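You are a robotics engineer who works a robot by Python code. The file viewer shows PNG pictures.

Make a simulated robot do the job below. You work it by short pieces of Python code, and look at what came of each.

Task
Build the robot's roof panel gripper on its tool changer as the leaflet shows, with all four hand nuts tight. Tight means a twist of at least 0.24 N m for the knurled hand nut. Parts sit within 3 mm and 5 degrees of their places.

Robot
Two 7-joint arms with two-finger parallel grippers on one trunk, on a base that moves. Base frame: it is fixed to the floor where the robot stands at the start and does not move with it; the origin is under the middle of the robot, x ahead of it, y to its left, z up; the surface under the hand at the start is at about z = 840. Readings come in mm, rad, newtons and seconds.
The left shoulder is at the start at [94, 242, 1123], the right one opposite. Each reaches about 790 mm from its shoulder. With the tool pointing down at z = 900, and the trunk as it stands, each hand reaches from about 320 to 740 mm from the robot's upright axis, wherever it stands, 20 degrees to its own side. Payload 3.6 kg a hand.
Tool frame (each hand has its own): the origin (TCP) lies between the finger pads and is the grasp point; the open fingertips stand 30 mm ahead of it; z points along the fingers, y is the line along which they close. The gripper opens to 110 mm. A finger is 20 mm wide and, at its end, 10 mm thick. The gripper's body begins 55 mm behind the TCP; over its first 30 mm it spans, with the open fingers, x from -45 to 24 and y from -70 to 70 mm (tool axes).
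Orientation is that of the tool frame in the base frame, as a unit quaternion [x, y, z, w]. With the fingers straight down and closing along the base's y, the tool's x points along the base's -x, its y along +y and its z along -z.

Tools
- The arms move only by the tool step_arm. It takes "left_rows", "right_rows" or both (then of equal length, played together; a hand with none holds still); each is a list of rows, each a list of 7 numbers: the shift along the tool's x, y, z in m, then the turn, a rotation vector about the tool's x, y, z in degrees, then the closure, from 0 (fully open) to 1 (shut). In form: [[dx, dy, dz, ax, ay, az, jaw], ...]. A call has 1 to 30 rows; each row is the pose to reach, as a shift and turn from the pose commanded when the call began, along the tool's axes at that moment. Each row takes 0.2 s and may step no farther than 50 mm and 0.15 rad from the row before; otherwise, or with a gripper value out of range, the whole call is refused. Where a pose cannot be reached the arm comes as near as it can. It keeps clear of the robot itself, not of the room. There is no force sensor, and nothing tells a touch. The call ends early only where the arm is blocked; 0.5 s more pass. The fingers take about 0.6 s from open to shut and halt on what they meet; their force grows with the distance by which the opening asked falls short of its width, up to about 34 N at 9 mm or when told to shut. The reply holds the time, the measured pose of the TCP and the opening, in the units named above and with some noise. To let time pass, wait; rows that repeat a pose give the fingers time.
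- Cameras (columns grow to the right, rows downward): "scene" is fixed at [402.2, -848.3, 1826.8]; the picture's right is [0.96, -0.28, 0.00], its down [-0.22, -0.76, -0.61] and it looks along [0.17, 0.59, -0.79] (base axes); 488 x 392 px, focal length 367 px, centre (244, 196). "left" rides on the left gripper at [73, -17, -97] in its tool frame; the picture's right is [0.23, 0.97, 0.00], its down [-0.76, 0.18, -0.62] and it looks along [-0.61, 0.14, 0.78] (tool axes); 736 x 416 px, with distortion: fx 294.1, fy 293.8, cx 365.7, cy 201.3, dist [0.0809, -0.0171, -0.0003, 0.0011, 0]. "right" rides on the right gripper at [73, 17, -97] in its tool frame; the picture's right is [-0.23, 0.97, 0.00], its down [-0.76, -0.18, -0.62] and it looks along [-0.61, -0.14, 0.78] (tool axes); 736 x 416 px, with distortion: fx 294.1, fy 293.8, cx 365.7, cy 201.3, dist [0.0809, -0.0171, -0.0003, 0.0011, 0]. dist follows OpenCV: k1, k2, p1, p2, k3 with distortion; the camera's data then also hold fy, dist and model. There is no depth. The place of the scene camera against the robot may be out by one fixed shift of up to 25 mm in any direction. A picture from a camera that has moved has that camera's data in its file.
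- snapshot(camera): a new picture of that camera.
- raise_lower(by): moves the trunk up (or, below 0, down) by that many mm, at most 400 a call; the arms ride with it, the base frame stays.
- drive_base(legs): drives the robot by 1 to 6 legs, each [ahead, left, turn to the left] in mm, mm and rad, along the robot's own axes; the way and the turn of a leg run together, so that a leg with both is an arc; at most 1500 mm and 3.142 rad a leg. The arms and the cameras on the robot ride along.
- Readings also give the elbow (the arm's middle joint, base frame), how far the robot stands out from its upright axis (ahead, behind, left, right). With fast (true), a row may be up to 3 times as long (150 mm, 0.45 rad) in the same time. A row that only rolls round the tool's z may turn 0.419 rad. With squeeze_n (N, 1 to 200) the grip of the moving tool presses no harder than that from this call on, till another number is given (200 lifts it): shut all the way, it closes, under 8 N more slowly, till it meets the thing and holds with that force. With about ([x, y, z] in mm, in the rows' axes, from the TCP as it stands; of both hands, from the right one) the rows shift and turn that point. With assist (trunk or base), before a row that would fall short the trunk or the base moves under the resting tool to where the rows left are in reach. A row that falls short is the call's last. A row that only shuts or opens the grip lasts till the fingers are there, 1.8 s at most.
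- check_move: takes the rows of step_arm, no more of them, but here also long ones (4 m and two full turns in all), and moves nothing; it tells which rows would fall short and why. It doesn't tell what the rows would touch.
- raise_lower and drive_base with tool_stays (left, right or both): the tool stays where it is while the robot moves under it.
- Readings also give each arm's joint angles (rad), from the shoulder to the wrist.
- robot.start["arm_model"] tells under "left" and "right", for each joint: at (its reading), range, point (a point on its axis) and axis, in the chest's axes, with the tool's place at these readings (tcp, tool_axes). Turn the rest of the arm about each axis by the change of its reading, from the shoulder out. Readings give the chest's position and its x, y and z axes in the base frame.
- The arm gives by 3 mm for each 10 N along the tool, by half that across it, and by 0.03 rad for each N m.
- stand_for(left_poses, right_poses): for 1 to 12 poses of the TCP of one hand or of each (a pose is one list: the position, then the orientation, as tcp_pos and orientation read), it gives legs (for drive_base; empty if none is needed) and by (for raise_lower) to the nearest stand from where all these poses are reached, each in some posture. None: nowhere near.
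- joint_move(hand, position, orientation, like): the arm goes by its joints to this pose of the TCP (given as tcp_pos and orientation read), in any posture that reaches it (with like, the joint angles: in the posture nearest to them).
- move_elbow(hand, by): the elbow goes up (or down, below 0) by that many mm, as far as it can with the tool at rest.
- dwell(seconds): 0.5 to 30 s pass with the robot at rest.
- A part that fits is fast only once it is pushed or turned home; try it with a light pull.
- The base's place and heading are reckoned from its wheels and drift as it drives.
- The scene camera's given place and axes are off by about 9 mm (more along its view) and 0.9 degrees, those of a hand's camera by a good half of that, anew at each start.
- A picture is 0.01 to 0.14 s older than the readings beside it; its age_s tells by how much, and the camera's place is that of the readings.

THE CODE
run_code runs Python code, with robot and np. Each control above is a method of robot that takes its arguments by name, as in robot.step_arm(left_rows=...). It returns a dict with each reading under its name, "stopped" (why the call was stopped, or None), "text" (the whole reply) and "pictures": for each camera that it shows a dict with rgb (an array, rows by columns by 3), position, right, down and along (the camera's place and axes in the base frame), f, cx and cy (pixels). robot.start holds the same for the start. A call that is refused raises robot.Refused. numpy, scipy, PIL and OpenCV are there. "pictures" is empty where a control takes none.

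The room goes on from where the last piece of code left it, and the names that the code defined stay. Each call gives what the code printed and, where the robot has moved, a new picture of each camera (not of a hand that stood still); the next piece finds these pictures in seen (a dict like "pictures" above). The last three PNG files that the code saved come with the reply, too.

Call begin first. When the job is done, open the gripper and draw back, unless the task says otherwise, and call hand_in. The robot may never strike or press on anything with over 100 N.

Request:
begin()

```text
The code runs in /workdir/runs/start0.
t: 0.0
left_tcp_pos: [337.9, 85.9, 1120.2]
left_orientation: [-0.001, 1.0, -0.001, 0.001]
left_gripper_width: 110.1
left_joint angles: [2.539, 0.527, -1.684, 2.124, 2.833, -1.789, 2.082]
left_elbow: [302.7, 372.4, 1319.3]
right_tcp_pos: [294.3, -241.7, 1157.2]
right_orientation: [0.0, 1.0, 0.0, 0.0]
right_gripper_width: 109.8
right_joint angles: [2.288, 1.042, -1.19, 2.292, -1.813, 2.557, -2.707]
right_elbow: [245.5, -497.1, 1221.3]
trunk travel left (down, up): [-240.0, 523.0]
robot x, y, heading: [-3.4, 3.1, -0.001]
stands out: [396.0, 270.0, 435.0, 566.0]
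chest position: [74.9, -0.7, 1127.3]
chest axes: [[0.9783, 0.0, -0.2071], [0.0, 1.0, 0.0001], [0.2071, -0.0001, 0.9783]]
at 0 s; pictures: scene, right, left
```

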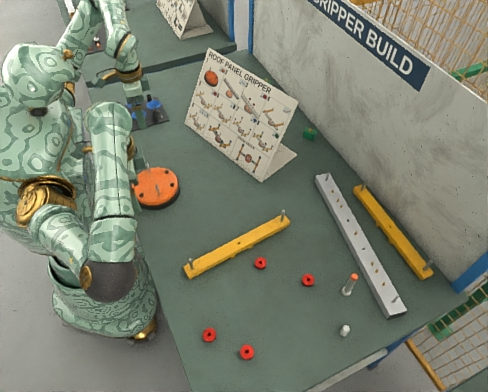

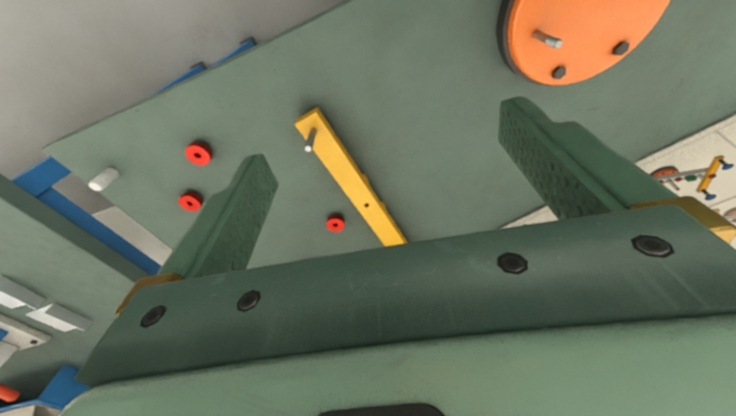

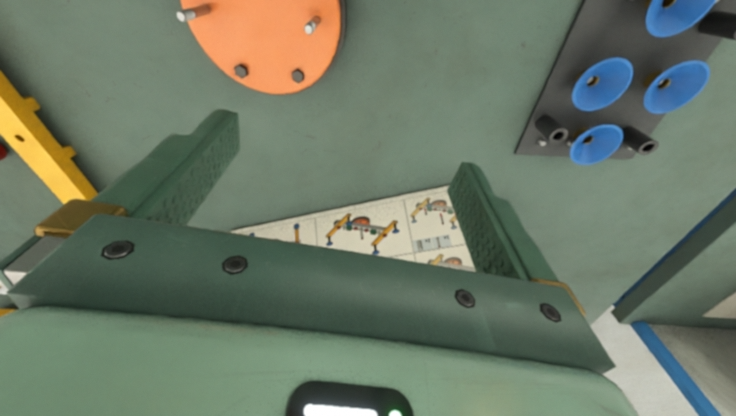

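```python
import numpy as np, cv2, time
from PIL import Image
st=robot.start
print({k:(v if k not in('pictures','text') else None) for k,v in st.items()})
for k,p in st['pictures'].items():
    print(k,{a:b for a,b in p.items() if a!='rgb'})
im=Image.fromarray(st['pictures']['scene']['rgb']); im.resize((488*3,392*3),Image.LANCZOS).save('scene0.png')
import os; print(os.listdir('.'))
```

```text
{'stopped': None, 'text': None, 't': 0.0, 'left_tcp_pos': [337.9, 85.9, 1120.2], 'left_orientation': [-0.001, 1.0, -0.001, 0.001], 'left_gripper_width': 110.1, 'left_joint angles': [2.539, 0.527, -1.684, 2.124, 2.833, -1.789, 2.082], 'left_elbow': [302.7, 372.4, 1319.3], 'right_tcp_pos': [294.3, -241.7, 1157.2], 'right_orientation': [0.0, 1.0, 0.0, 0.0], 'right_gripper_width': 109.8, 'right_joint angles': [2.288, 1.042, -1.19, 2.292, -1.813, 2.557, -2.707], 'right_elbow': [245.5, -497.1, 1221.3], 'trunk travel left (down, up)': [-240.0, 523.0], 'robot x, y, heading': [-3.4, 3.1, -0.001], 'stands out': [396.0, 270.0, 435.0, 566.0], 'chest position': [74.9, -0.7, 1127.3], 'chest axes': [[0.9783, 0.0, -0.2071], [0.0, 1.0, 0.0001], [0.2071, -0.0001, 0.9783]], 'pictures': None, 'arm_model': {'left': {'at': [2.54033, 0.52744, -1.68354, 2.12372, 2.83302, -1.78826, 2.08288], 'range': [[-1.15192, 2.96706], [-0.40143, 2.56563], [-2.56563, 2.56563], [0.03491, 2.51327], [-2.86234, 2.86234], [-2.86234, 2.86234], [-3.00197, 3.00197]], 'point': [[19.4, 173.8, 0.2], [19.4, 241.8, 0.2], [65.1, 288.9, 66.9], [182.7, 373.8, 232.7], [206.4, 281.4, 248.6], [218.7, 86.6, 233.5], [230.1, 86.6, 179.7]], 'axis': [[0.0, -1.0, 0.0001], [-0.8249, 0.0001, 0.5653], [-0.4885, -0.5033, -0.7128], [0.7877, 0.0971, -0.6084], [-0.0629, 0.995, 0.0773], [-0.8425, 0.4235, 0.3329], [-0.2073, -0.0004, 0.9783]], 'slides':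 [False, False, False, False, False, False, False], 'tcp': [258.1, 86.6, 47.6], 'tool_axes': [[-0.9783, -0.0009, -0.2073], [-0.0009, 1.0, 0.0002], [0.2073, 0.0004, -0.9783]]}, 'right': {'at': [2.28865, 1.04144, -1.19084, 2.29074, -1.8127, 2.55708, -2.70683], 'range': [[-1.15192, 2.96706], [-0.40143, 2.56563], [-2.56563, 2.56563], [0.03491, 2.51327], [-2.86234, 2.86234], [-2.86234, 2.86234], [-3.00197, 3.00197]], 'point': [[19.4, -173.6, 0.2], [19.4, -241.6, 0.2], [55.0, -322.4, 31.3], [148.5, -497.2, 127.4], [165.5, -422.2, 185.9], [169.4, -241.7, 261.8], [180.7, -241.7, 208.0]], 'axis': [[0.0, -1.0, 0.0001], [0.6582, -0.0001, -0.7529], [0.3801, -0.8631, 0.3324], [-0.8522, -0.1872, 0.4885], [0.0196, 0.9217, 0.3874], [-0.253, 0.7854, -0.5649], [0.2067, -0.0003, -0.9784]], 'slides': [False, False, False, False, False, False, False], 'tcp': [208.6, -241.7, 75.9], 'tool_axes': [[-0.9784, 0.0005, -0.2067], [0.0006, 1.0, -0.0002], [0.2067, -0.0003, -0.9784]]}}}
scene {'position': array([ 402.2, -848.3, 1826.8]), 'right': array([ 0.96  , -0.2801,  0.    ]), 'down': array([-0.222 , -0.7609, -0.6097]), 'along': array([ 0.1708,  0.5853, -0.7926]), 'f': 367.1, 'cx': 244.0, 'cy': 196.0, 'age_s': 0.022}
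right {'position': array([ 223.3, -223.9, 1253.8]), 'right': array([2.264e-01, 9.740e-01, 5.000e-04]), 'down': array([ 0.7626, -0.1776,  0.622 ]), 'along': array([ 0.6059, -0.1405, -0.783 ]), 'f': 294.1, 'cx': 365.7, 'cy': 201.3, 'fy': 293.8, 'dist': array([ 0.0809, -0.0171, -0.0003,  0.0011,  0.    ]), 'model': 'radial', 'age_s': 0.039}
left {'position': array([ 265.3,   71.3, 1216.8]), 'right': array([-2.291e-01,  9.734e-01,  7.000e-04]), 'down': array([0.7614, 0.1787, 0.6232]), 'along': array([ 0.6065,  0.1432, -0.782 ]), 'f': 294.1, 'cx': 365.7, 'cy': 201.3, 'fy': 293.8, 'dist': array([ 0.0809, -0.0171, -0.0003,  0.0011,  0.    ]), 'model': 'radial', 'age_s': 0.022}
['now.json', '.link', '.new', '.mark', '.shown', 'scene0.png', 'printed.txt', 'pics']
at 0 s; pictures: scene0.png
```

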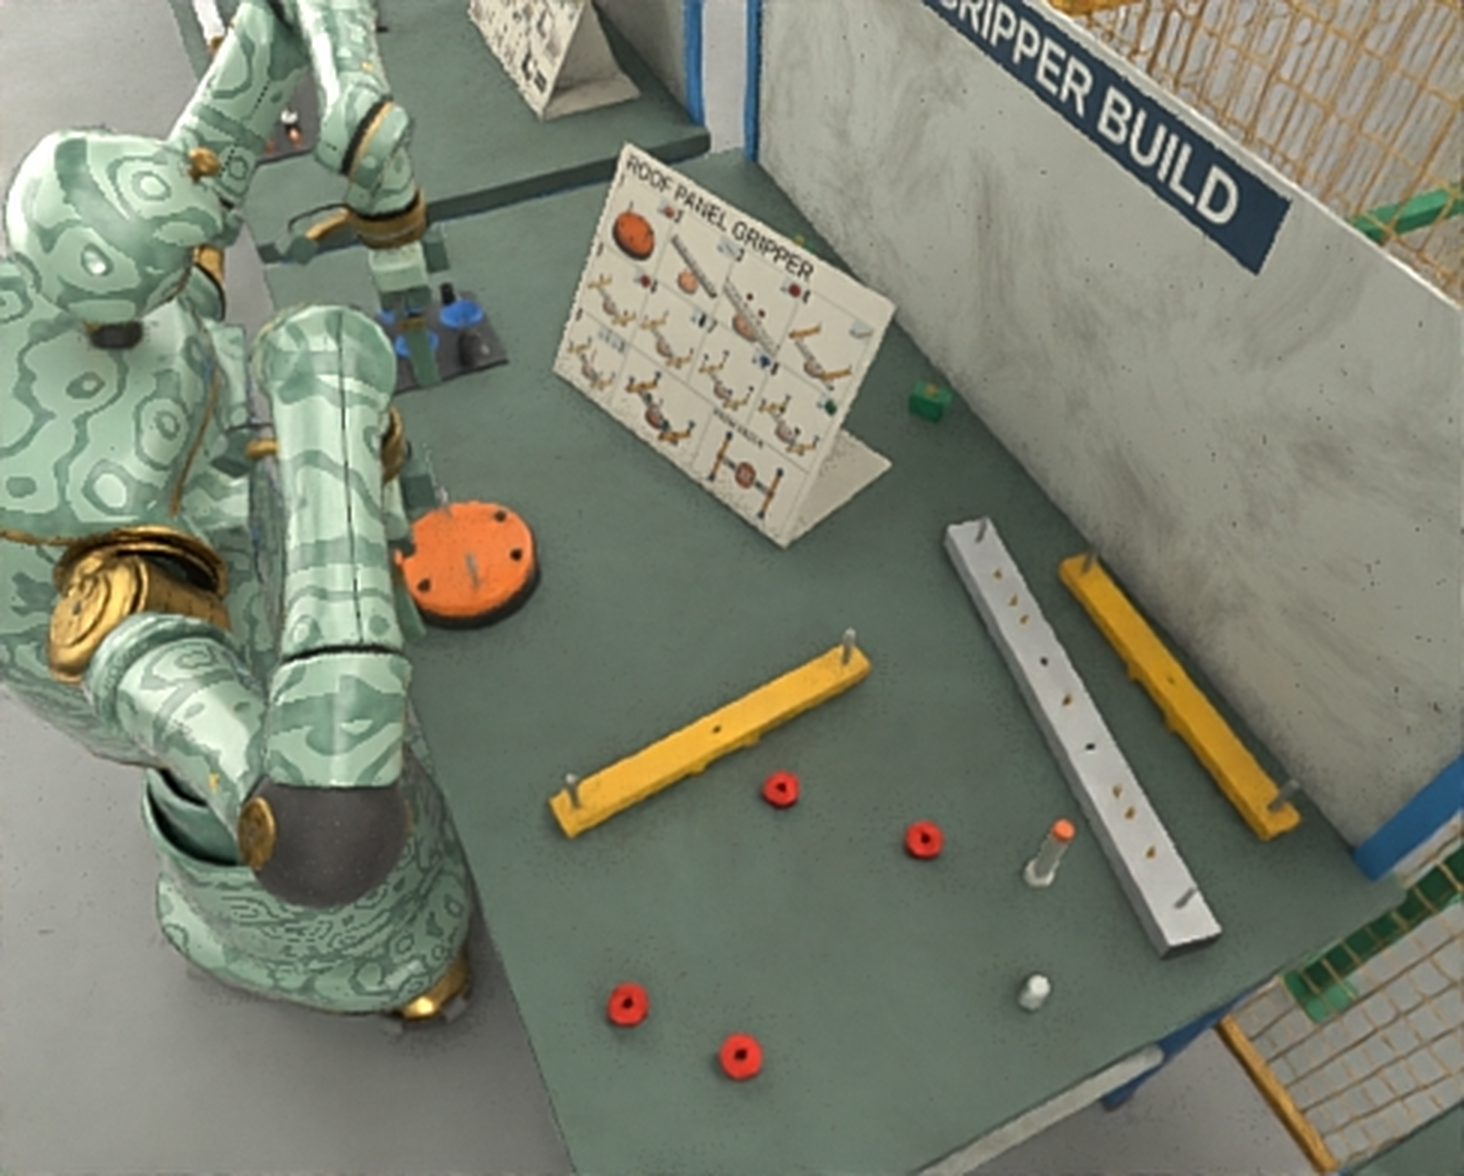

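```python
src = r'''
import numpy as np, cv2, time, pickle
from PIL import Image, ImageDraw
from scipy.spatial.transform import Rotation as Rot
np.set_printoptions(precision=3, suppress=True, linewidth=150)
def ray(p,u,v):
    if 'dist' in p and p.get('dist') is not None:
        K=np.array([[p['f'],0,p['cx']],[0,p.get('fy',p['f']),p['cy']],[0,0,1]])
        xy=cv2.undistortPointsIter(np.array([[[u,v]]],float),K,np.array(p['dist'],float),None,None,(cv2.TERM_CRITERIA_COUNT|cv2.TERM_CRITERIA_EPS,50,1e-9))[0,0]
    else:
        xy=np.array([(u-p['cx'])/p['f'],(v-p['cy'])/p['f']])
    d=xy[0]*np.array(p['right'])+xy[1]*np.array(p['down'])+np.array(p['along'])
    return np.array(p['position'],float), d/np.linalg.norm(d)
def onz(p,u,v,z):
    o,d=ray(p,u,v); return o+d*(z-o[2])/d[2]
def proj(p,X):
    X=np.atleast_2d(np.array(X,float))-np.array(p['position'])
    c=np.stack([X@np.array(p['right']),X@np.array(p['down']),X@np.array(p['along'])],1)
    x=c[:,0]/c[:,2]; y=c[:,1]/c[:,2]
    if p.get('dist') is not None:
        k1,k2,p1,p2,k3=p['dist']; r2=x*x+y*y; s=1+k1*r2+k2*r2*r2+k3*r2**3
        x,y=x*s+2*p1*x*y+p2*(r2+2*x*x), y*s+p1*(r2+2*y*y)+2*p2*x*y
    return np.stack([p['f']*x+p['cx'],p.get('fy',p['f'])*y+p['cy']],1)
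def tri(obs):
    A=np.zeros((3,3));b=np.zeros(3)
    rs=[ray(p,u,v) for p,u,v in obs]
    for o,d in rs:
        M=np.eye(3)-np.outer(d,d);A+=M;b+=M@o
    X=np.linalg.solve(A,b)
    return X,[float(np.linalg.norm(np.cross(X-o,d))) for o,d in rs]
def save(p,name,scale=2,box=None,grid=0):
    rgb=p['rgb'] if isinstance(p,dict) else p
    im=Image.fromarray(rgb)
    if box: im=im.crop(box)
    x0,y0=(box[0],box[1]) if box else (0,0)
    w,h=im.size
    im=im.resize((int(w*scale),int(h*scale)),Image.BICUBIC)
    if grid:
        d=ImageDraw.Draw(im)
        for x in range(-(-x0//grid)*grid,x0+w,grid):
            d.line([((x-x0+.5)*scale,0),((x-x0+.5)*scale,8)],fill=(255,255,0)); d.text(((x-x0+.5)*scale+2,8),str(x),fill=(255,255,0))
        for y in range(-(-y0//grid)*grid,y0+h,grid):
            d.line([(0,(y-y0+.5)*scale),(8,(y-y0+.5)*scale)],fill=(255,255,0)); d.text((10,(y-y0+.5)*scale-4),str(y),fill=(255,255,0))
    im.save(name)
'''
open('/workdir/h1.py','w').write(src); exec(src)
S=st['pictures']['scene']
for n,(u,v) in dict(changer=(470,555),leafL=(555,372),leafR=(785,545),leafback=(890,465),green=(930,405),beam1=(965,540),beam2=(1195,940),y1a=(565,815),y1b=(860,665),y2a=(1075,570),y2b=(1285,825),n1=(781,790),n2=(924,840),n3=(628,1005),n4=(741,1056),sens=(1040,875),wh=(1034,998),tray=(505,362),tabc=(1400,890),tabedge1=(578,1170),tabedge2=(415,710),wall1=(750,160),wall2=(1360,870)).items():
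    print(n,onz(S,u/3,v/3,840 if n!='changer' else 865))
```

```text
changer [338.936 -10.207 865.   ]
leafL [490.248 294.706 840.   ]
leafR [691.86  -76.196 840.   ]
leafback [856.196   9.913 840.   ]
green [945.05   95.805 840.   ]
beam1 [ 896.332 -127.931  840.   ]
beam2 [ 905.296 -624.111  840.   ]
y1a [ 380.136 -342.218  840.   ]
y1b [ 717.483 -258.101  840.   ]
y2a [ 999.121 -204.627  840.   ]
y2b [1048.533 -548.239  840.   ]
n1 [ 590.731 -375.567  840.   ]
n2 [ 706.428 -464.682  840.   ]
n3 [ 398.425 -536.251  840.   ]
n4 [ 481.304 -604.658  840.   ]
sens [ 797.785 -528.171  840.   ]
wh [ 742.306 -630.324  840.   ]
tray [429.523 333.201 840.   ]
tabc [1113.895 -635.734  840.   ]
tabedge1 [ 330.712 -651.474  840.   ]
tabedge2 [ 252.919 -181.019  840.   ]
wall1 [886.616 708.185 840.   ]
wall2 [1090.127 -608.298  840.   ]
at 0 s; pictures: none, as the robot has not moved
```

```python
src2 = r'''
STATE={}
JAW={'left':0.0,'right':0.0}
def upd(r):
    for k,v in r.items():
        if k not in('pictures','text','stopped'): STATE[k]=v
    if r.get('stopped'): print('STOPPED:',r['stopped'])
    return r
def pose(h):
    return np.array(STATE[h+'_tcp_pos'],float), Rot.from_quat(STATE[h+'_orientation']).as_matrix()
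def Rz(a): return Rot.from_euler('z',a,degrees=True).as_matrix()
def Ry(a): return Rot.from_euler('y',a,degrees=True).as_matrix()
def Rx(a): return Rot.from_euler('x',a,degrees=True).as_matrix()
R0=np.diag([-1.,1,-1])
def Rdown(yaw=0,pitch=0,roll=0):
    # yaw about the vertical; pitch>0 tips the fingers forward (away from the camera side)
    return Rz(yaw)@Ry(-pitch)@Rx(roll)@R0
def ypr(R):
    e=Rot.from_matrix(R@R0.T).as_euler('ZYX',degrees=True); return np.array([e[0],-e[1],e[2]])
def quat(R): return Rot.from_matrix(R).as_quat().tolist()
def mkrows(h,wps,jaw=None,step=40,astep=7.5,base=None):
    p0,Rb=base if base is not None else pose(h)
    jaw=JAW[h] if jaw is None else jaw
    rows=[];pc,Rc=p0,Rb
    for p,R in wps:
        p=pc if p is None else np.array(p,float); R=Rc if R is None else R
        rv=Rot.from_matrix(Rc.T@R).as_rotvec()
        n=int(max(1,np.ceil(np.linalg.norm(p-pc)/step),np.ceil(np.degrees(np.linalg.norm(rv))/astep)))
        for i in range(1,n+1):
            pi=pc+(p-pc)*i/n; Ri=Rc@Rot.from_rotvec(rv*i/n).as_matrix()
            rows.append(list(Rb.T@(pi-p0)/1000)+list(Rot.from_matrix(Rb.T@Ri).as_rotvec(degrees=True))+[jaw])
        pc,Rc=p,R
    return [[float(x) for x in r] for r in rows]
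def chk(h,wps,**k):
    r=robot.check_move(**{h+'_rows':mkrows(h,wps,step=150,astep=25)[:30]}); print(r['text']); return r
def show(h):
    p,R=pose(h); print(h,'pos',p,'ypr',ypr(R).round(2),'w',STATE[h+'_gripper_width'],'q',STATE[h+'_joint angles'],'elbow',STATE[h+'_elbow'])
def snap(c):
    r=upd(robot.snapshot(camera=c)); return r['pictures'][c]
'''
open('/workdir/h2.py','w').write(src2); exec(src2)
upd(st)
r=robot.snapshot(camera='left'); print(r.keys(), r['text'])
chk('right',[([400,-60,1130],Rdown(28,50))])
chk('left',[([400,60,1130],Rdown(28,50))])
```

```text
dict_keys(['stopped', 'text', 'taken', 'pictures']) taken
every row is in reach
every row is in reach
at 0 s; pictures: scene
```

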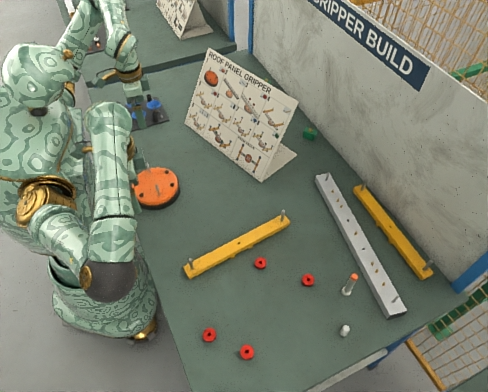

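```python
src3 = r'''
def run(h,rows,**k):
    return upd(robot.step_arm(**{h+'_rows':rows},**k))
def go(h,p=None,R=None,jaw=None,step=40,astep=7.5,via=(),fix=0,**k):
    if jaw is not None: JAW[h]=jaw
    p0,Ra=pose(h)
    p=p0 if p is None else np.array(p,float); R=Ra if R is None else R
    wps=list(via)+[(p,R)]
    rows=mkrows(h,wps,step=step,astep=astep)
    base=(p0,Ra)
    # absolute poses of rows
    ab=[(p0+Ra@np.array(r[:3])*1000,Ra@Rot.from_rotvec(r[3:6],degrees=True).as_matrix()) for r in rows]
    r=None
    while ab:
        part,ab=ab[:30],ab[30:]
        pb,Rb=base
        rr=[[float(x) for x in list(Rb.T@(a-pb)/1000)+list(Rot.from_matrix(Rb.T@b).as_rotvec(degrees=True))+[JAW[h]]] for a,b in part]
        r=run(h,rr,**k); base=part[-1]
        if r['stopped']: break
    for i in range(fix):
        pm,Rm=pose(h)
        if r['stopped'] or (np.linalg.norm(pm-p)<0.4 and Rot.from_matrix(Rm.T@R).magnitude()<0.004): break
        r=run(h,mkrows(h,[(p,R)]),**k)
    pm,Rm=pose(h)
    e=np.linalg.norm(pm-p); ea=np.degrees(Rot.from_matrix(Rm.T@R).magnitude())
    if e>3 or ea>1.5: print('!! off target',pm-p,round(ea,2), r['text'][:300])
    return r
'''
open('/workdir/h3.py','w').write(src3); exec(src3)
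r=go('left',[470,60,1090],Rdown(28,52)); print(r['text']); show('left')
save(np.rot90(r['pictures']['left']['rgb'],2).copy(),'a.png',2)
```

```text
t: 2.1
left_tcp_pos: [470.5, 61.6, 1087.7]
left_orientation: [-0.214, 0.873, 0.104, 0.425]
left_gripper_width: 110.1
left_joint angles: [2.691, 0.056, -2.063, 2.063, 2.087, -1.745, 2.836]
left_elbow: [295.7, 232.1, 1358.6]
right_tcp_pos: [294.4, -241.2, 1157.5]
right_orientation: [0.0, 1.0, 0.0, -0.001]
right_gripper_width: 109.8
right_joint angles: [2.292, 1.04, -1.192, 2.288, -1.813, 2.56, -2.709]
right_elbow: [245.5, -497.1, 1221.3]
left joints allow a turn about the tool's z of: [6.283, -0.349]
trunk travel left (down, up): [-240.0, 523.0]
robot x, y, heading: [-3.4, 3.1, -0.001]
stands out: [527.0, 270.0, 309.0, 565.0]
chest position: [75.5, 1.0, 1126.4]
chest axes: [[0.9782, 0.0, -0.2076], [-0.0001, 1.0, -0.0003], [0.2076, 0.0003, 0.9782]]
left pos [ 470.5   61.6 1087.7] ypr [27.56 51.91 -0.03] w 110.1 q [2.691, 0.056, -2.063, 2.063, 2.087, -1.745, 2.836] elbow [295.7, 232.1, 1358.6]
Traceback (most recent call last):
  File "code4", line 32, in <module>
    save(np.rot90(r['pictures']['left']['rgb'],2).copy(),'a.png',2)
                  ~~~~~~~~~~~~~^^^^^^^^
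KeyError: 'left'
at 2 s; pictures: scene, left
```

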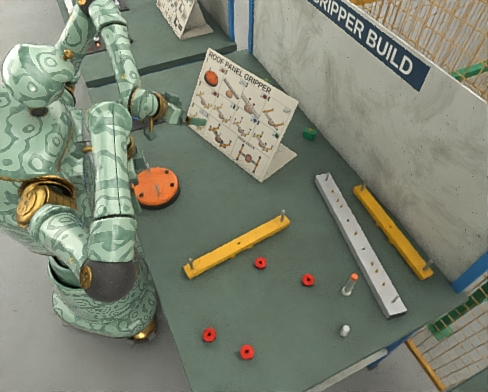

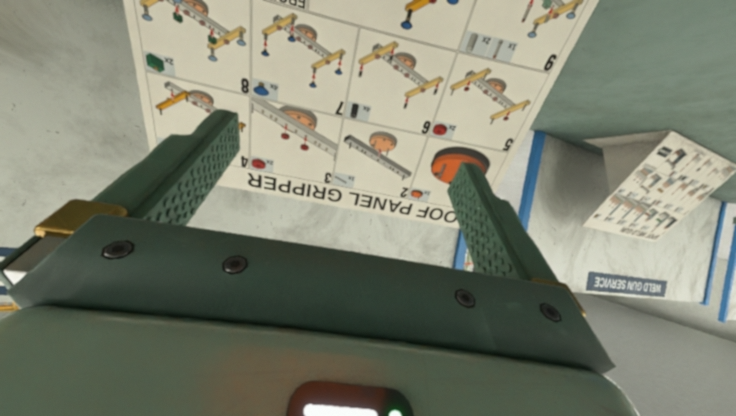

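```python
L1=snap('left'); save(np.rot90(L1['rgb'],2).copy(),'a.png',2)
r=go('left',[470,40,1030],Rdown(28,55)); show('left')
L2=snap('left'); save(np.rot90(L2['rgb'],2).copy(),'b.png',2)
print({a:b for a,b in L2.items() if a!='rgb'})
```

```text
!! off target [ 1.6 -1.2  2.4] 0.55 t: 3.0
left_tcp_pos: [471.6, 38.8, 1032.4]
left_orientation: [-0.217, 0.859, 0.115, 0.45]
left_gripper_width: 110.1
left_joint angles: [2.597, -0.129, -2.142, 2.026, 2.007, -1.733, 3.016]
left_elbow: [316.1, 175.7, 1337.9]
right_tcp_pos: [294.3, -241.7, 1157.5]
right_orientation: [0.0, 1.0, 0.0, -0.
left pos [ 471.6   38.8 1032.4] ypr [28.24 55.33  0.23] w 110.1 q [2.597, -0.129, -2.142, 2.026, 2.007, -1.733, 3.016] elbow [316.1, 175.7, 1337.9]
{'position': array([ 374.1,  -33.6, 1027.6]), 'right': array([-0.578,  0.795, -0.183]), 'down': array([-0.153,  0.114,  0.982]), 'along': array([0.802, 0.595, 0.056]), 'f': 294.1, 'cx': 365.7, 'cy': 201.3, 'fy': 293.8, 'dist': array([ 0.081, -0.017, -0.   ,  0.001,  0.   ]), 'model': 'radial', 'age_s': 0.02}
at 3 s; pictures: scene, left, a.png, b.png
```

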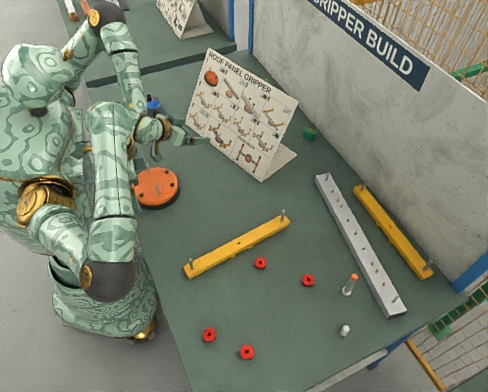

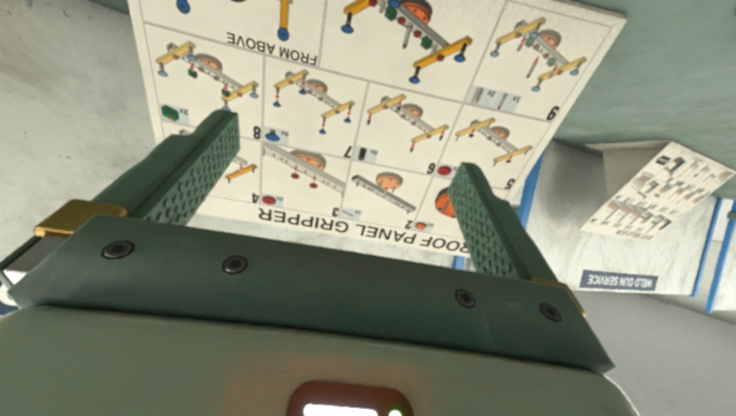

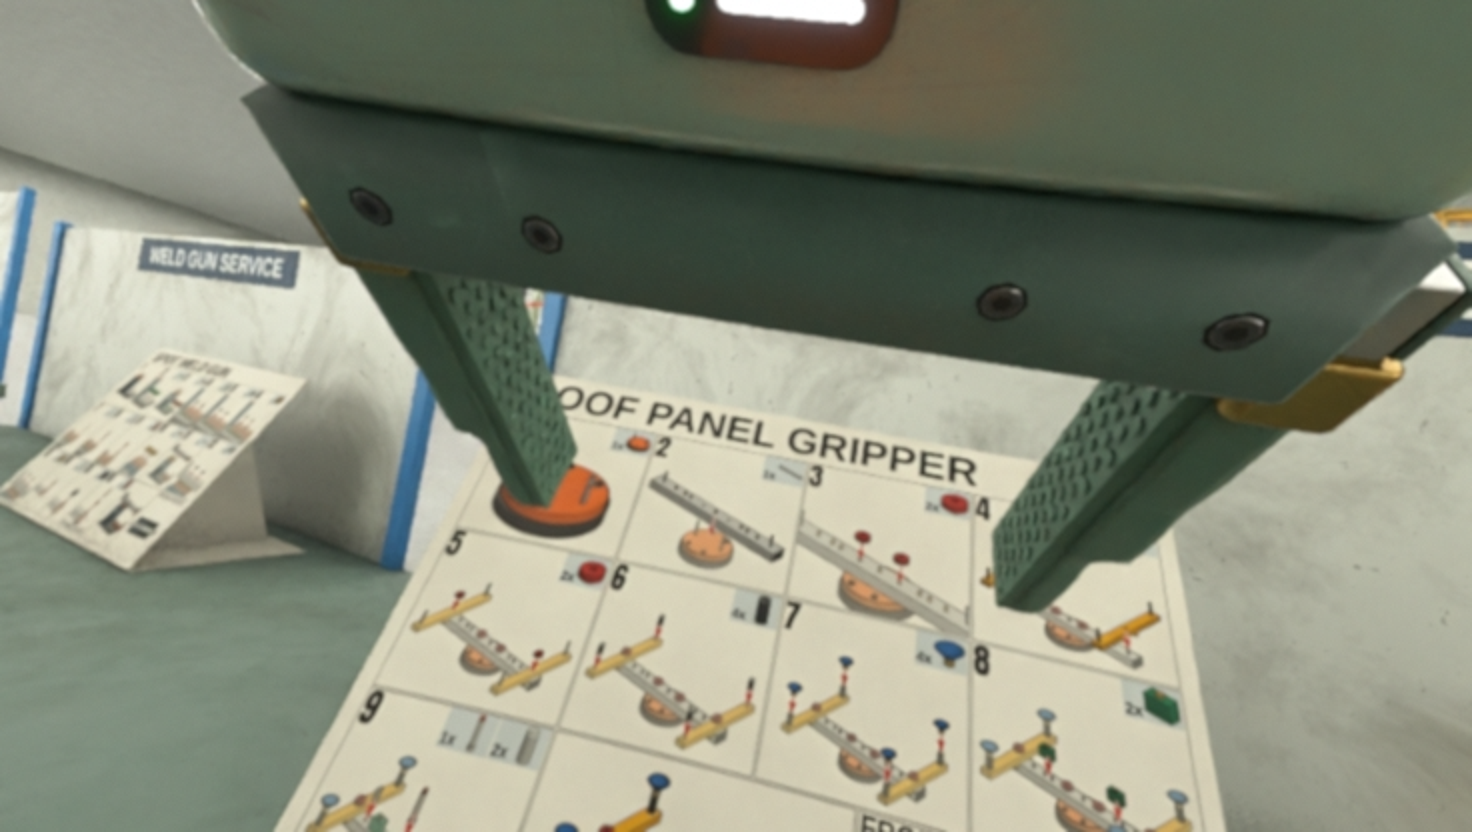

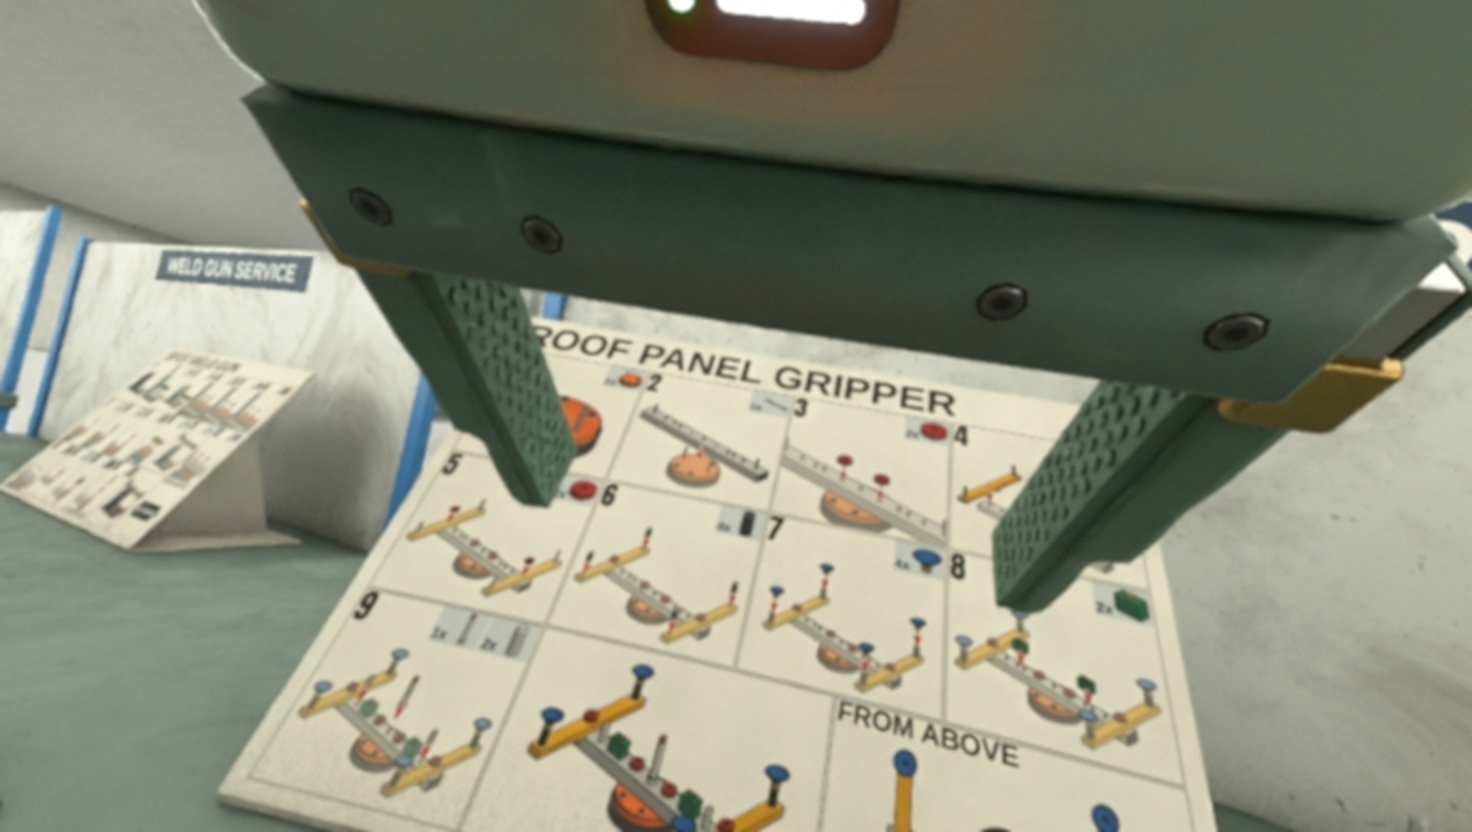

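```python
def match(A,B,ratio=0.75):
    s=cv2.SIFT_create()
    ga=cv2.resize(cv2.cvtColor(A['rgb'],cv2.COLOR_RGB2GRAY),None,fx=2,fy=2,interpolation=cv2.INTER_CUBIC); gb=cv2.resize(cv2.cvtColor(B['rgb'],cv2.COLOR_RGB2GRAY),None,fx=2,fy=2,interpolation=cv2.INTER_CUBIC)
    ka,da=s.detectAndCompute(ga,None); kb,db=s.detectAndCompute(gb,None)
    m=cv2.BFMatcher().knnMatch(da,db,k=2)
    out=[((np.array(ka[a.queryIdx].pt)+.5)/2-.5,(np.array(kb[a.trainIdx].pt)+.5)/2-.5) for a,b in m if a.distance<ratio*b.distance]
    return [(a,b) for a,b in out if np.linalg.norm(a-b)>4]
P=[]
for a,b in match(L1,L2):
    X,e=tri([(L1,*a),(L2,*b)])
    if max(e)<1.5 and 450<X[0]<850 and -150<X[1]<400: P.append(X)
P=np.array(P); print(len(P))
for it in range(4):
    c=P.mean(0); n=np.linalg.svd(P-c)[2][2]; d=(P-c)@n; P=P[abs(d)<2.2*d.std()]
if n[0]>0:n=-n
print(c,n,d.std())
LFc,LFn=c,n
LFu=np.cross([0,0,1],n);LFu/=np.linalg.norm(LFu); LFv=np.cross(n,LFu)
print(LFu,LFv)
def onplane(p,u,v,c,n):
    o,d=ray(p,u,v); return o+d*((c-o)@n)/(d@n)
for nm,(u,v) in dict(BL=(220,795),g9=(368,589),g7=(738,668),g8=(944,722),g8r=(1185,785),g6=(597,478),g2=(645,375),g4=(953,423)).items():
    X=onplane(L2,735.5-u/2,415.5-v/2,c,n); print(nm,X,(X-c)@LFu,(X-c)@LFv)
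for u,v in [(627,145),(895,303),(555,372),(785,545)]:
    X=onplane(S,u/3,v/3,c,n); print(X,(X-c)@LFu,(X-c)@LFv)
```

```text
332
[652.151 157.523 996.873] [-0.758 -0.409  0.509] 0.7705370528026634
[ 0.475 -0.88   0.   ] [0.447 0.242 0.861]
BL [484.669 283.566 848.838] -190.50644801420336 -171.92728472479973
g9 [529.178 299.346 927.839] -183.231732329549 -80.1756547338771
g7 [623.746 126.07  929.247] 14.168912776377695 -78.54050713004456
g8 [669.337  40.712 928.459] 110.93820131340476 -79.4557818709354
g8r [715.711 -44.612 928.864] 208.05018242138843 -78.98513267975062
g6 [ 611.675  239.857 1002.846] -91.67789808507807 6.937274604259186
g2 [ 649.774  257.092 1073.47 ] -88.73013202076051 88.95971881273532
g4 [ 746.522   81.004 1075.861] 112.18109164706934 91.73685498144275
[ 622.792  353.093 1110.544] -186.0173358060193 132.0173588291333
[ 820.136  -12.339 1110.389] 229.2963690132407 131.8367580348613
[489.12  280.059 852.645] -185.30483629623131 -167.50490104928258
[687.896 -86.763 853.505] 231.9117563145772 -166.50649981169624
at 3 s; pictures: none, as the robot has not moved
```

```python
CAM={'left':np.array([73,-17,-97.]),'right':np.array([73,17,-97.])}
def lfpose(h,u,v,dist=178,pitch=45,yaw=28.4):
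    T=LFc+LFu*u+LFv*v
    R=Rdown(yaw,pitch)
    cam=T+LFn*dist
    return cam-R@CAM[h],R
def rect(p,u0,u1,v0,v1,s=8):
    U,V=np.meshgrid(np.arange(u0,u1,1/s),np.arange(v1,v0,-1/s))
    X=LFc+U[...,None]*LFu+V[...,None]*LFv
    uv=proj(p,X.reshape(-1,3)).reshape(*U.shape,2).astype(np.float32)
    return cv2.remap(p['rgb'],uv[...,0],uv[...,1],cv2.INTER_CUBIC)
for u,v in [(-135,-120),(-40,-120),(60,-120),(160,-120),(160,-35),(160,48),(-135,48)]:
    for h in('left','right'):
        p,R=lfpose(h,u,v); tip=p+R@np.array([-10,0,30])
        print(h,u,v,p,(tip-LFc)@LFn); chk(h,[(p,R)])
```

```text
left -135 -120 [497.103 246.557 967.1  ] 34.32505112283682
every row is in reach
right -135 -120 [513.274 216.649 967.1  ] 34.31633735411958
right hand would fall short: row 1, 2, 3, 4 (row 1: the arm would meet the other arm; short by 37.0 mm and 0.07 rad; the last pose is in reach with the trunk moved by 50.0 mm; with assist the robot looks for a place from which the rows are in reach)
left -40 -120 [542.262 162.977 967.1  ] 34.32505112283684
every row is in reach
right -40 -120 [558.433 133.069 967.1  ] 34.3163373541196
right hand would fall short: row 1, 2, 3, 4 (row 1: the arm would meet the other arm; short by 9.0 mm and 0.017 rad; the last pose is in reach with the trunk moved by -50.0 mm; with assist the robot looks for a place from which the rows are in reach)
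left 60 -120 [589.798  74.998 967.1  ] 34.32505112283684
every row is in reach
right 60 -120 [605.97  45.09 967.1 ] 34.31633735411962
right hand would fall short: row 4 (row 4: the arm would meet the other arm; short by 103.0 mm and 0.209 rad; the last pose is in reach with the trunk moved by -50.0 mm; with assist the robot looks for a place from which the rows are in reach)
left 160 -120 [637.335 -12.981 967.1  ] 34.32505112283676
every row is in reach
right 160 -120 [653.506 -42.889 967.1  ] 34.31633735411954
every row is in reach
left 160 -35 [ 675.365    7.567 1040.288] 34.32505112283696
every row is in reach
right 160 -35 [ 691.536  -22.341 1040.288] 34.31633735411974
every row is in reach
left 160 48 [ 712.5     27.632 1111.753] 34.325051122836825
every row is in reach
right 160 48 [ 728.671   -2.276 1111.753] 34.316337354119604
every row is in reach
left -135 48 [ 572.268  287.17  1111.753] 34.32505112283689
every row is in reach
right -135 48 [ 588.44   257.262 1111.753] 34.316337354119646
right hand would fall short: row 1, 2, 3, 4 (row 1: the arm would meet the other arm; short by 47.0 mm and 0.07 rad; no clear posture reaches the last pose from here; it does with the base 0.0 mm ahead and 100.0 to the left; it does with the tool turned by [0.401, -0.209, 0.262] rad about the base axes; with assist the robot looks for a place from which the rows are in reach)
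at 3 s; pictures: scene
```

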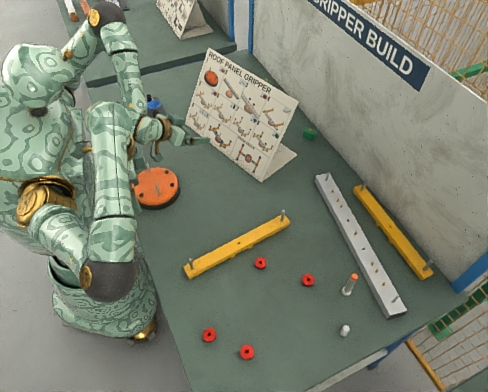

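```python
LF={}
def lflook(u,v,name,hw=60,hh=48,s=10,dist=172):
    p,R=lfpose('left',u,v,dist); go('left',p,R); P=snap('left'); LF[name]=P
    save(rect(P,u-hw,u+hw,v-hh,v+hh,s),name+'.png',1)
lflook(-135,-120,'p9'); lflook(-10,-120,'pF',hw=80); lflook(135,-120,'pT',hw=80); show('left')
```

```text
!! off target [-3.348  0.087 -0.148] 0.38 t: 4.9
left_tcp_pos: [498.3, 249.1, 963.9]
left_orientation: [-0.226, 0.897, 0.094, 0.368]
left_gripper_width: 110.1
left_joint angles: [2.33, 0.724, -2.292, 2.325, 1.463, -1.723, 2.693]
left_elbow: [314.1, 431.5, 1239.1]
right_tcp_pos: [296.2, -242.0, 1157.3]
right_orientation: [0.001, 1.0, 0.0, -0
!! off target [ 1.032 -3.739 -0.648] 0.37 t: 6.2
left_tcp_pos: [562.1, 135.3, 963.4]
left_orientation: [-0.228, 0.896, 0.096, 0.369]
left_gripper_width: 110.1
left_joint angles: [2.168, 0.34, -2.1, 1.929, 1.63, -1.765, 2.697]
left_elbow: [379.9, 318.7, 1226.8]
right_tcp_pos: [295.2, -242.0, 1156.7]
right_orientation: [0.0, 1.0, 0.0, -0.001]
!! off target [0.304 1.33  2.952] 0.24 t: 7.4
left_tcp_pos: [630.3, 12.8, 967.0]
left_orientation: [-0.225, 0.896, 0.093, 0.37]
left_gripper_width: 110.1
left_joint angles: [2.025, -0.045, -1.99, 1.318, 1.695, -1.744, 2.466]
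left_elbow: [400.0, 202.1, 1188.8]
right_tcp_pos: [295.3, -242.2, 1156.6]
right_orientation: [0.0, 1.0, 0.0, -0.00
left pos [630.3  12.8 967. ] ypr [28.19 44.88  0.01] w 110.1 q [2.025, -0.045, -1.99, 1.318, 1.695, -1.744, 2.466] elbow [400.0, 202.1, 1188.8]
at 7 s; pictures: scene, left, p9.png, pF.png, pT.png
```

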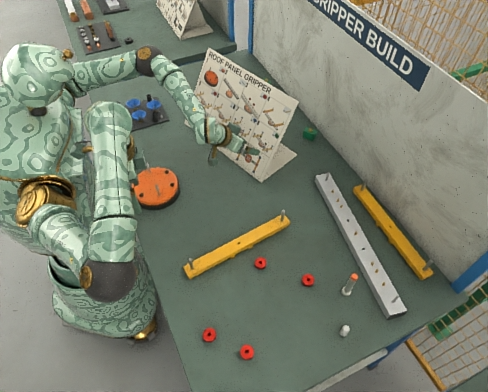

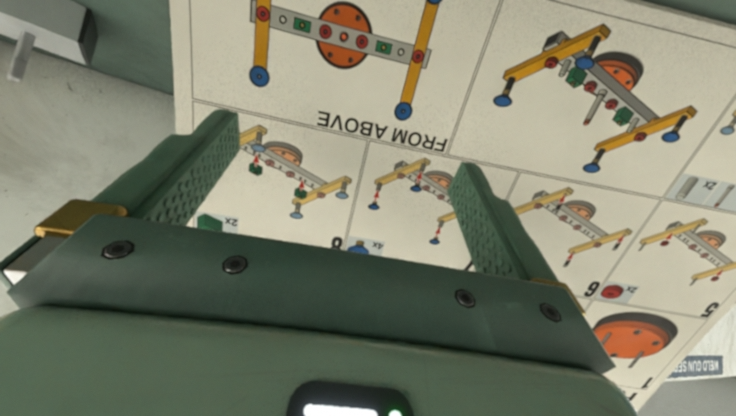

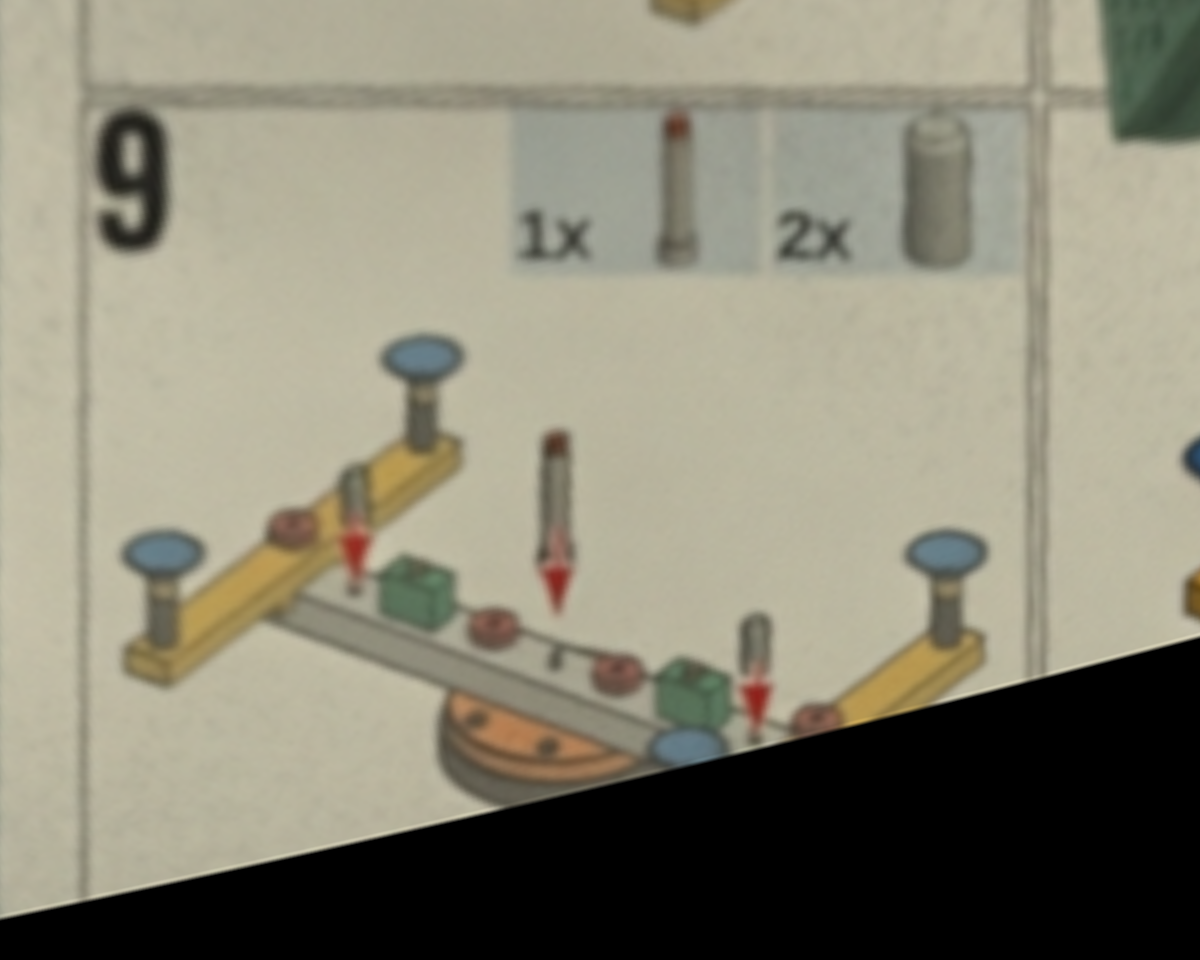

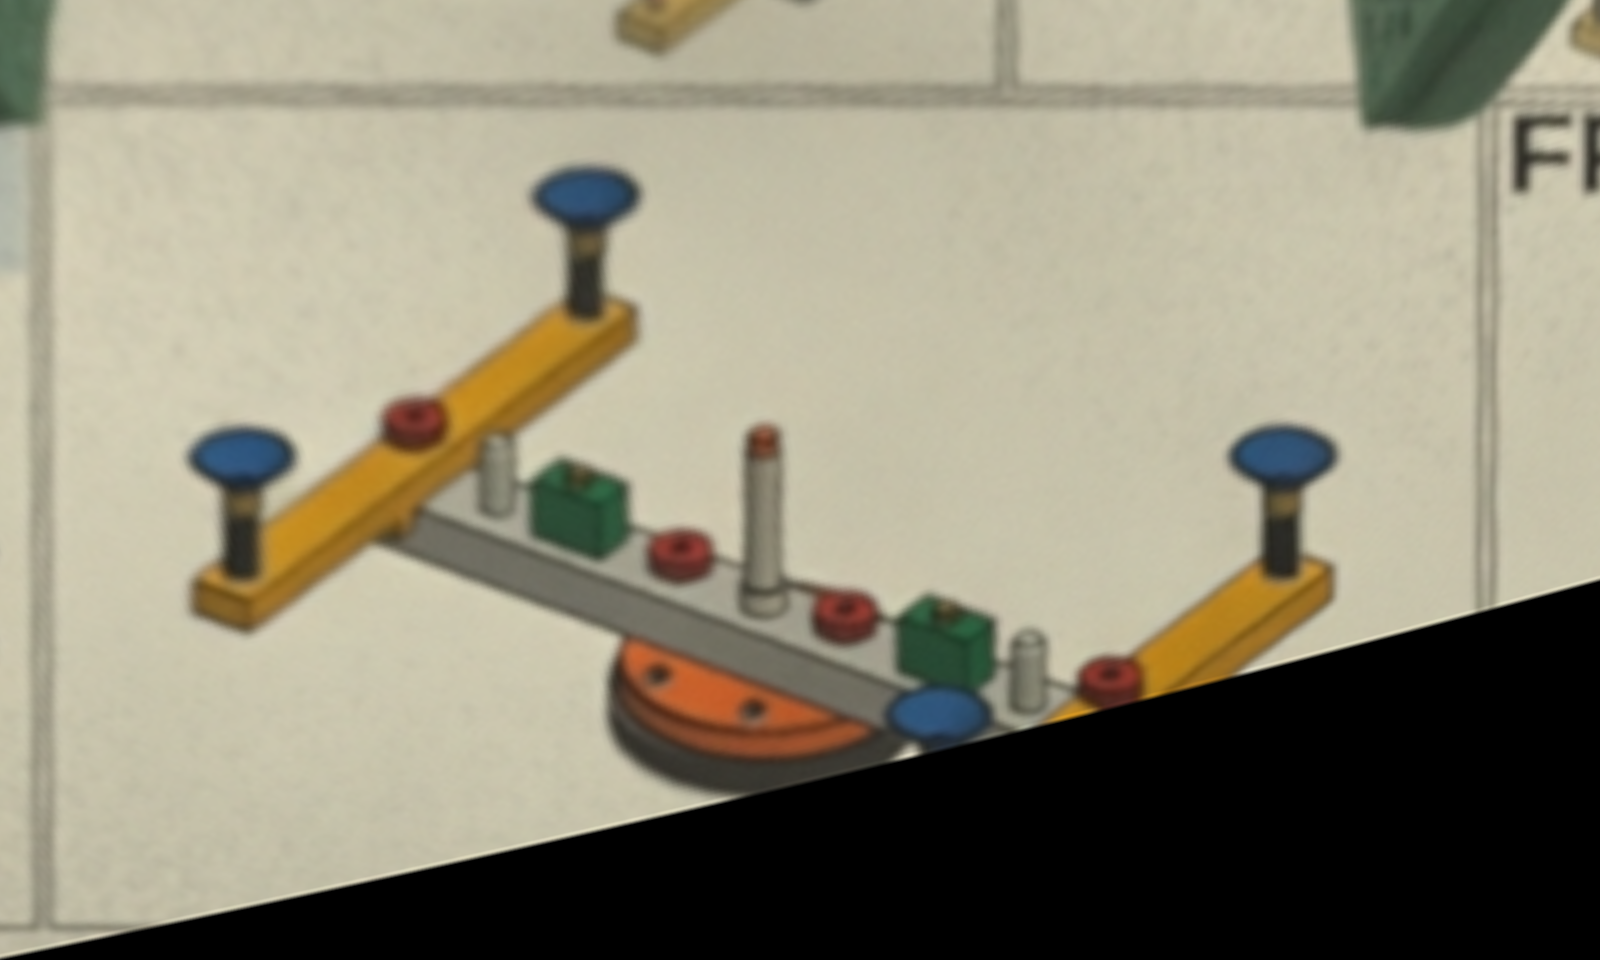

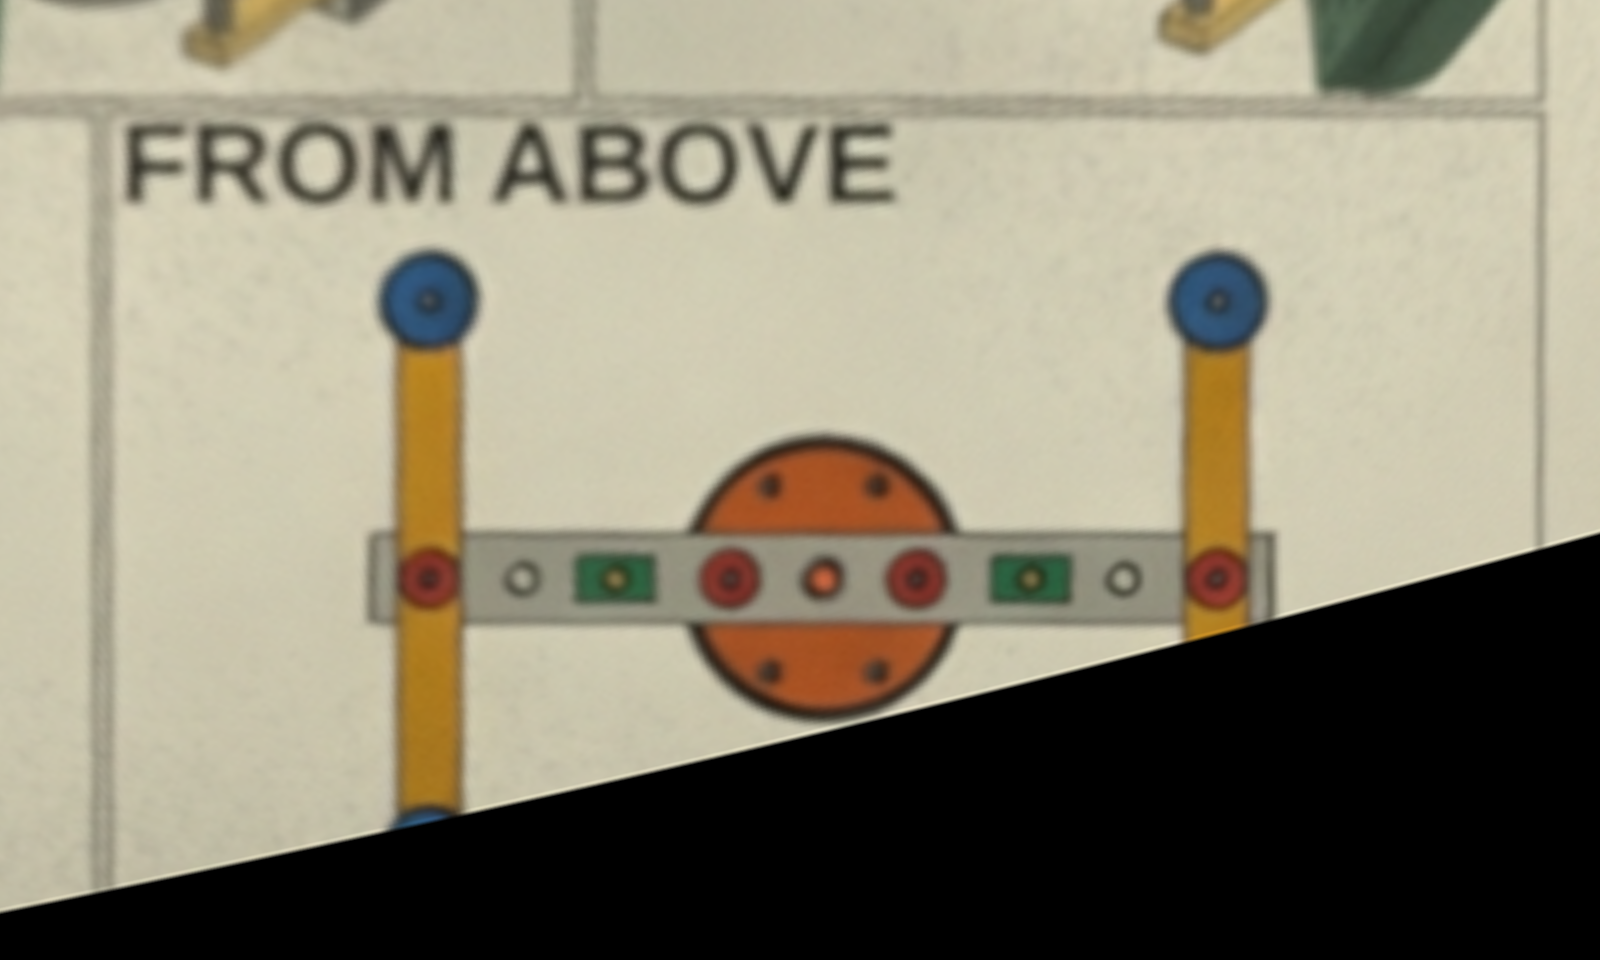

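```python
def lflook(u,v,name,hw=60,hh=48,s=10,dist=172,dv=-25):
    p,R=lfpose('left',u,v+dv,dist); go('left',p,R); P=snap('left'); LF[name]=P
    return rect(P,u-hw,u+hw,v-hh,v+hh,s)
def go(h,p=None,R=None,jaw=None,step=40,astep=7.5,via=(),fix=0,**k):
    if jaw is not None: JAW[h]=jaw
    p0,Ra=pose(h)
    p=p0 if p is None else np.array(p,float); R=Ra if R is None else R
    wps=list(via)+[(p,R)]
    rows=mkrows(h,wps,step=step,astep=astep)
    base=(p0,Ra)
    ab=[(p0+Ra@np.array(r[:3])*1000,Ra@Rot.from_rotvec(r[3:6],degrees=True).as_matrix()) for r in rows]
    r=None
    while ab:
        part,ab=ab[:30],ab[30:]
        pb,Rb=base
        rr=[[float(x) for x in list(Rb.T@(a-pb)/1000)+list(Rot.from_matrix(Rb.T@b).as_rotvec(degrees=True))+[JAW[h]]] for a,b in part]
        r=run(h,rr,**k); base=part[-1]
        if r['stopped']: break
    for i in range(fix):
        pm,Rm=pose(h)
        if r['stopped'] or (np.linalg.norm(pm-p)<0.4 and Rot.from_matrix(Rm.T@R).magnitude()<0.004): break
        r=run(h,mkrows(h,[(p,R)]),**k)
    pm,Rm=pose(h)
    e=np.linalg.norm(pm-p); ea=np.degrees(Rot.from_matrix(Rm.T@R).magnitude())
    if e>5 or ea>1.5: print('!! off target',pm-p,round(ea,2))
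    return r
a=lflook(135,-120,'pT2',hw=75,s=7)
b=lflook(160,-37,'p8',hw=52,hh=45,s=8);c=lflook(62,-37,'p7',hw=52,hh=45,s=8);d=lflook(-38,-37,'p6',hw=52,hh=45,s=8);e=lflook(-135,-37,'p5',hw=52,hh=45,s=8)
save(a,'a.png',1);save(np.hstack([c,b]),'b.png',1);save(np.hstack([e,d]),'c.png',1)
```

```text
at 14 s; pictures: scene, left, a.png, b.png, c.png
```

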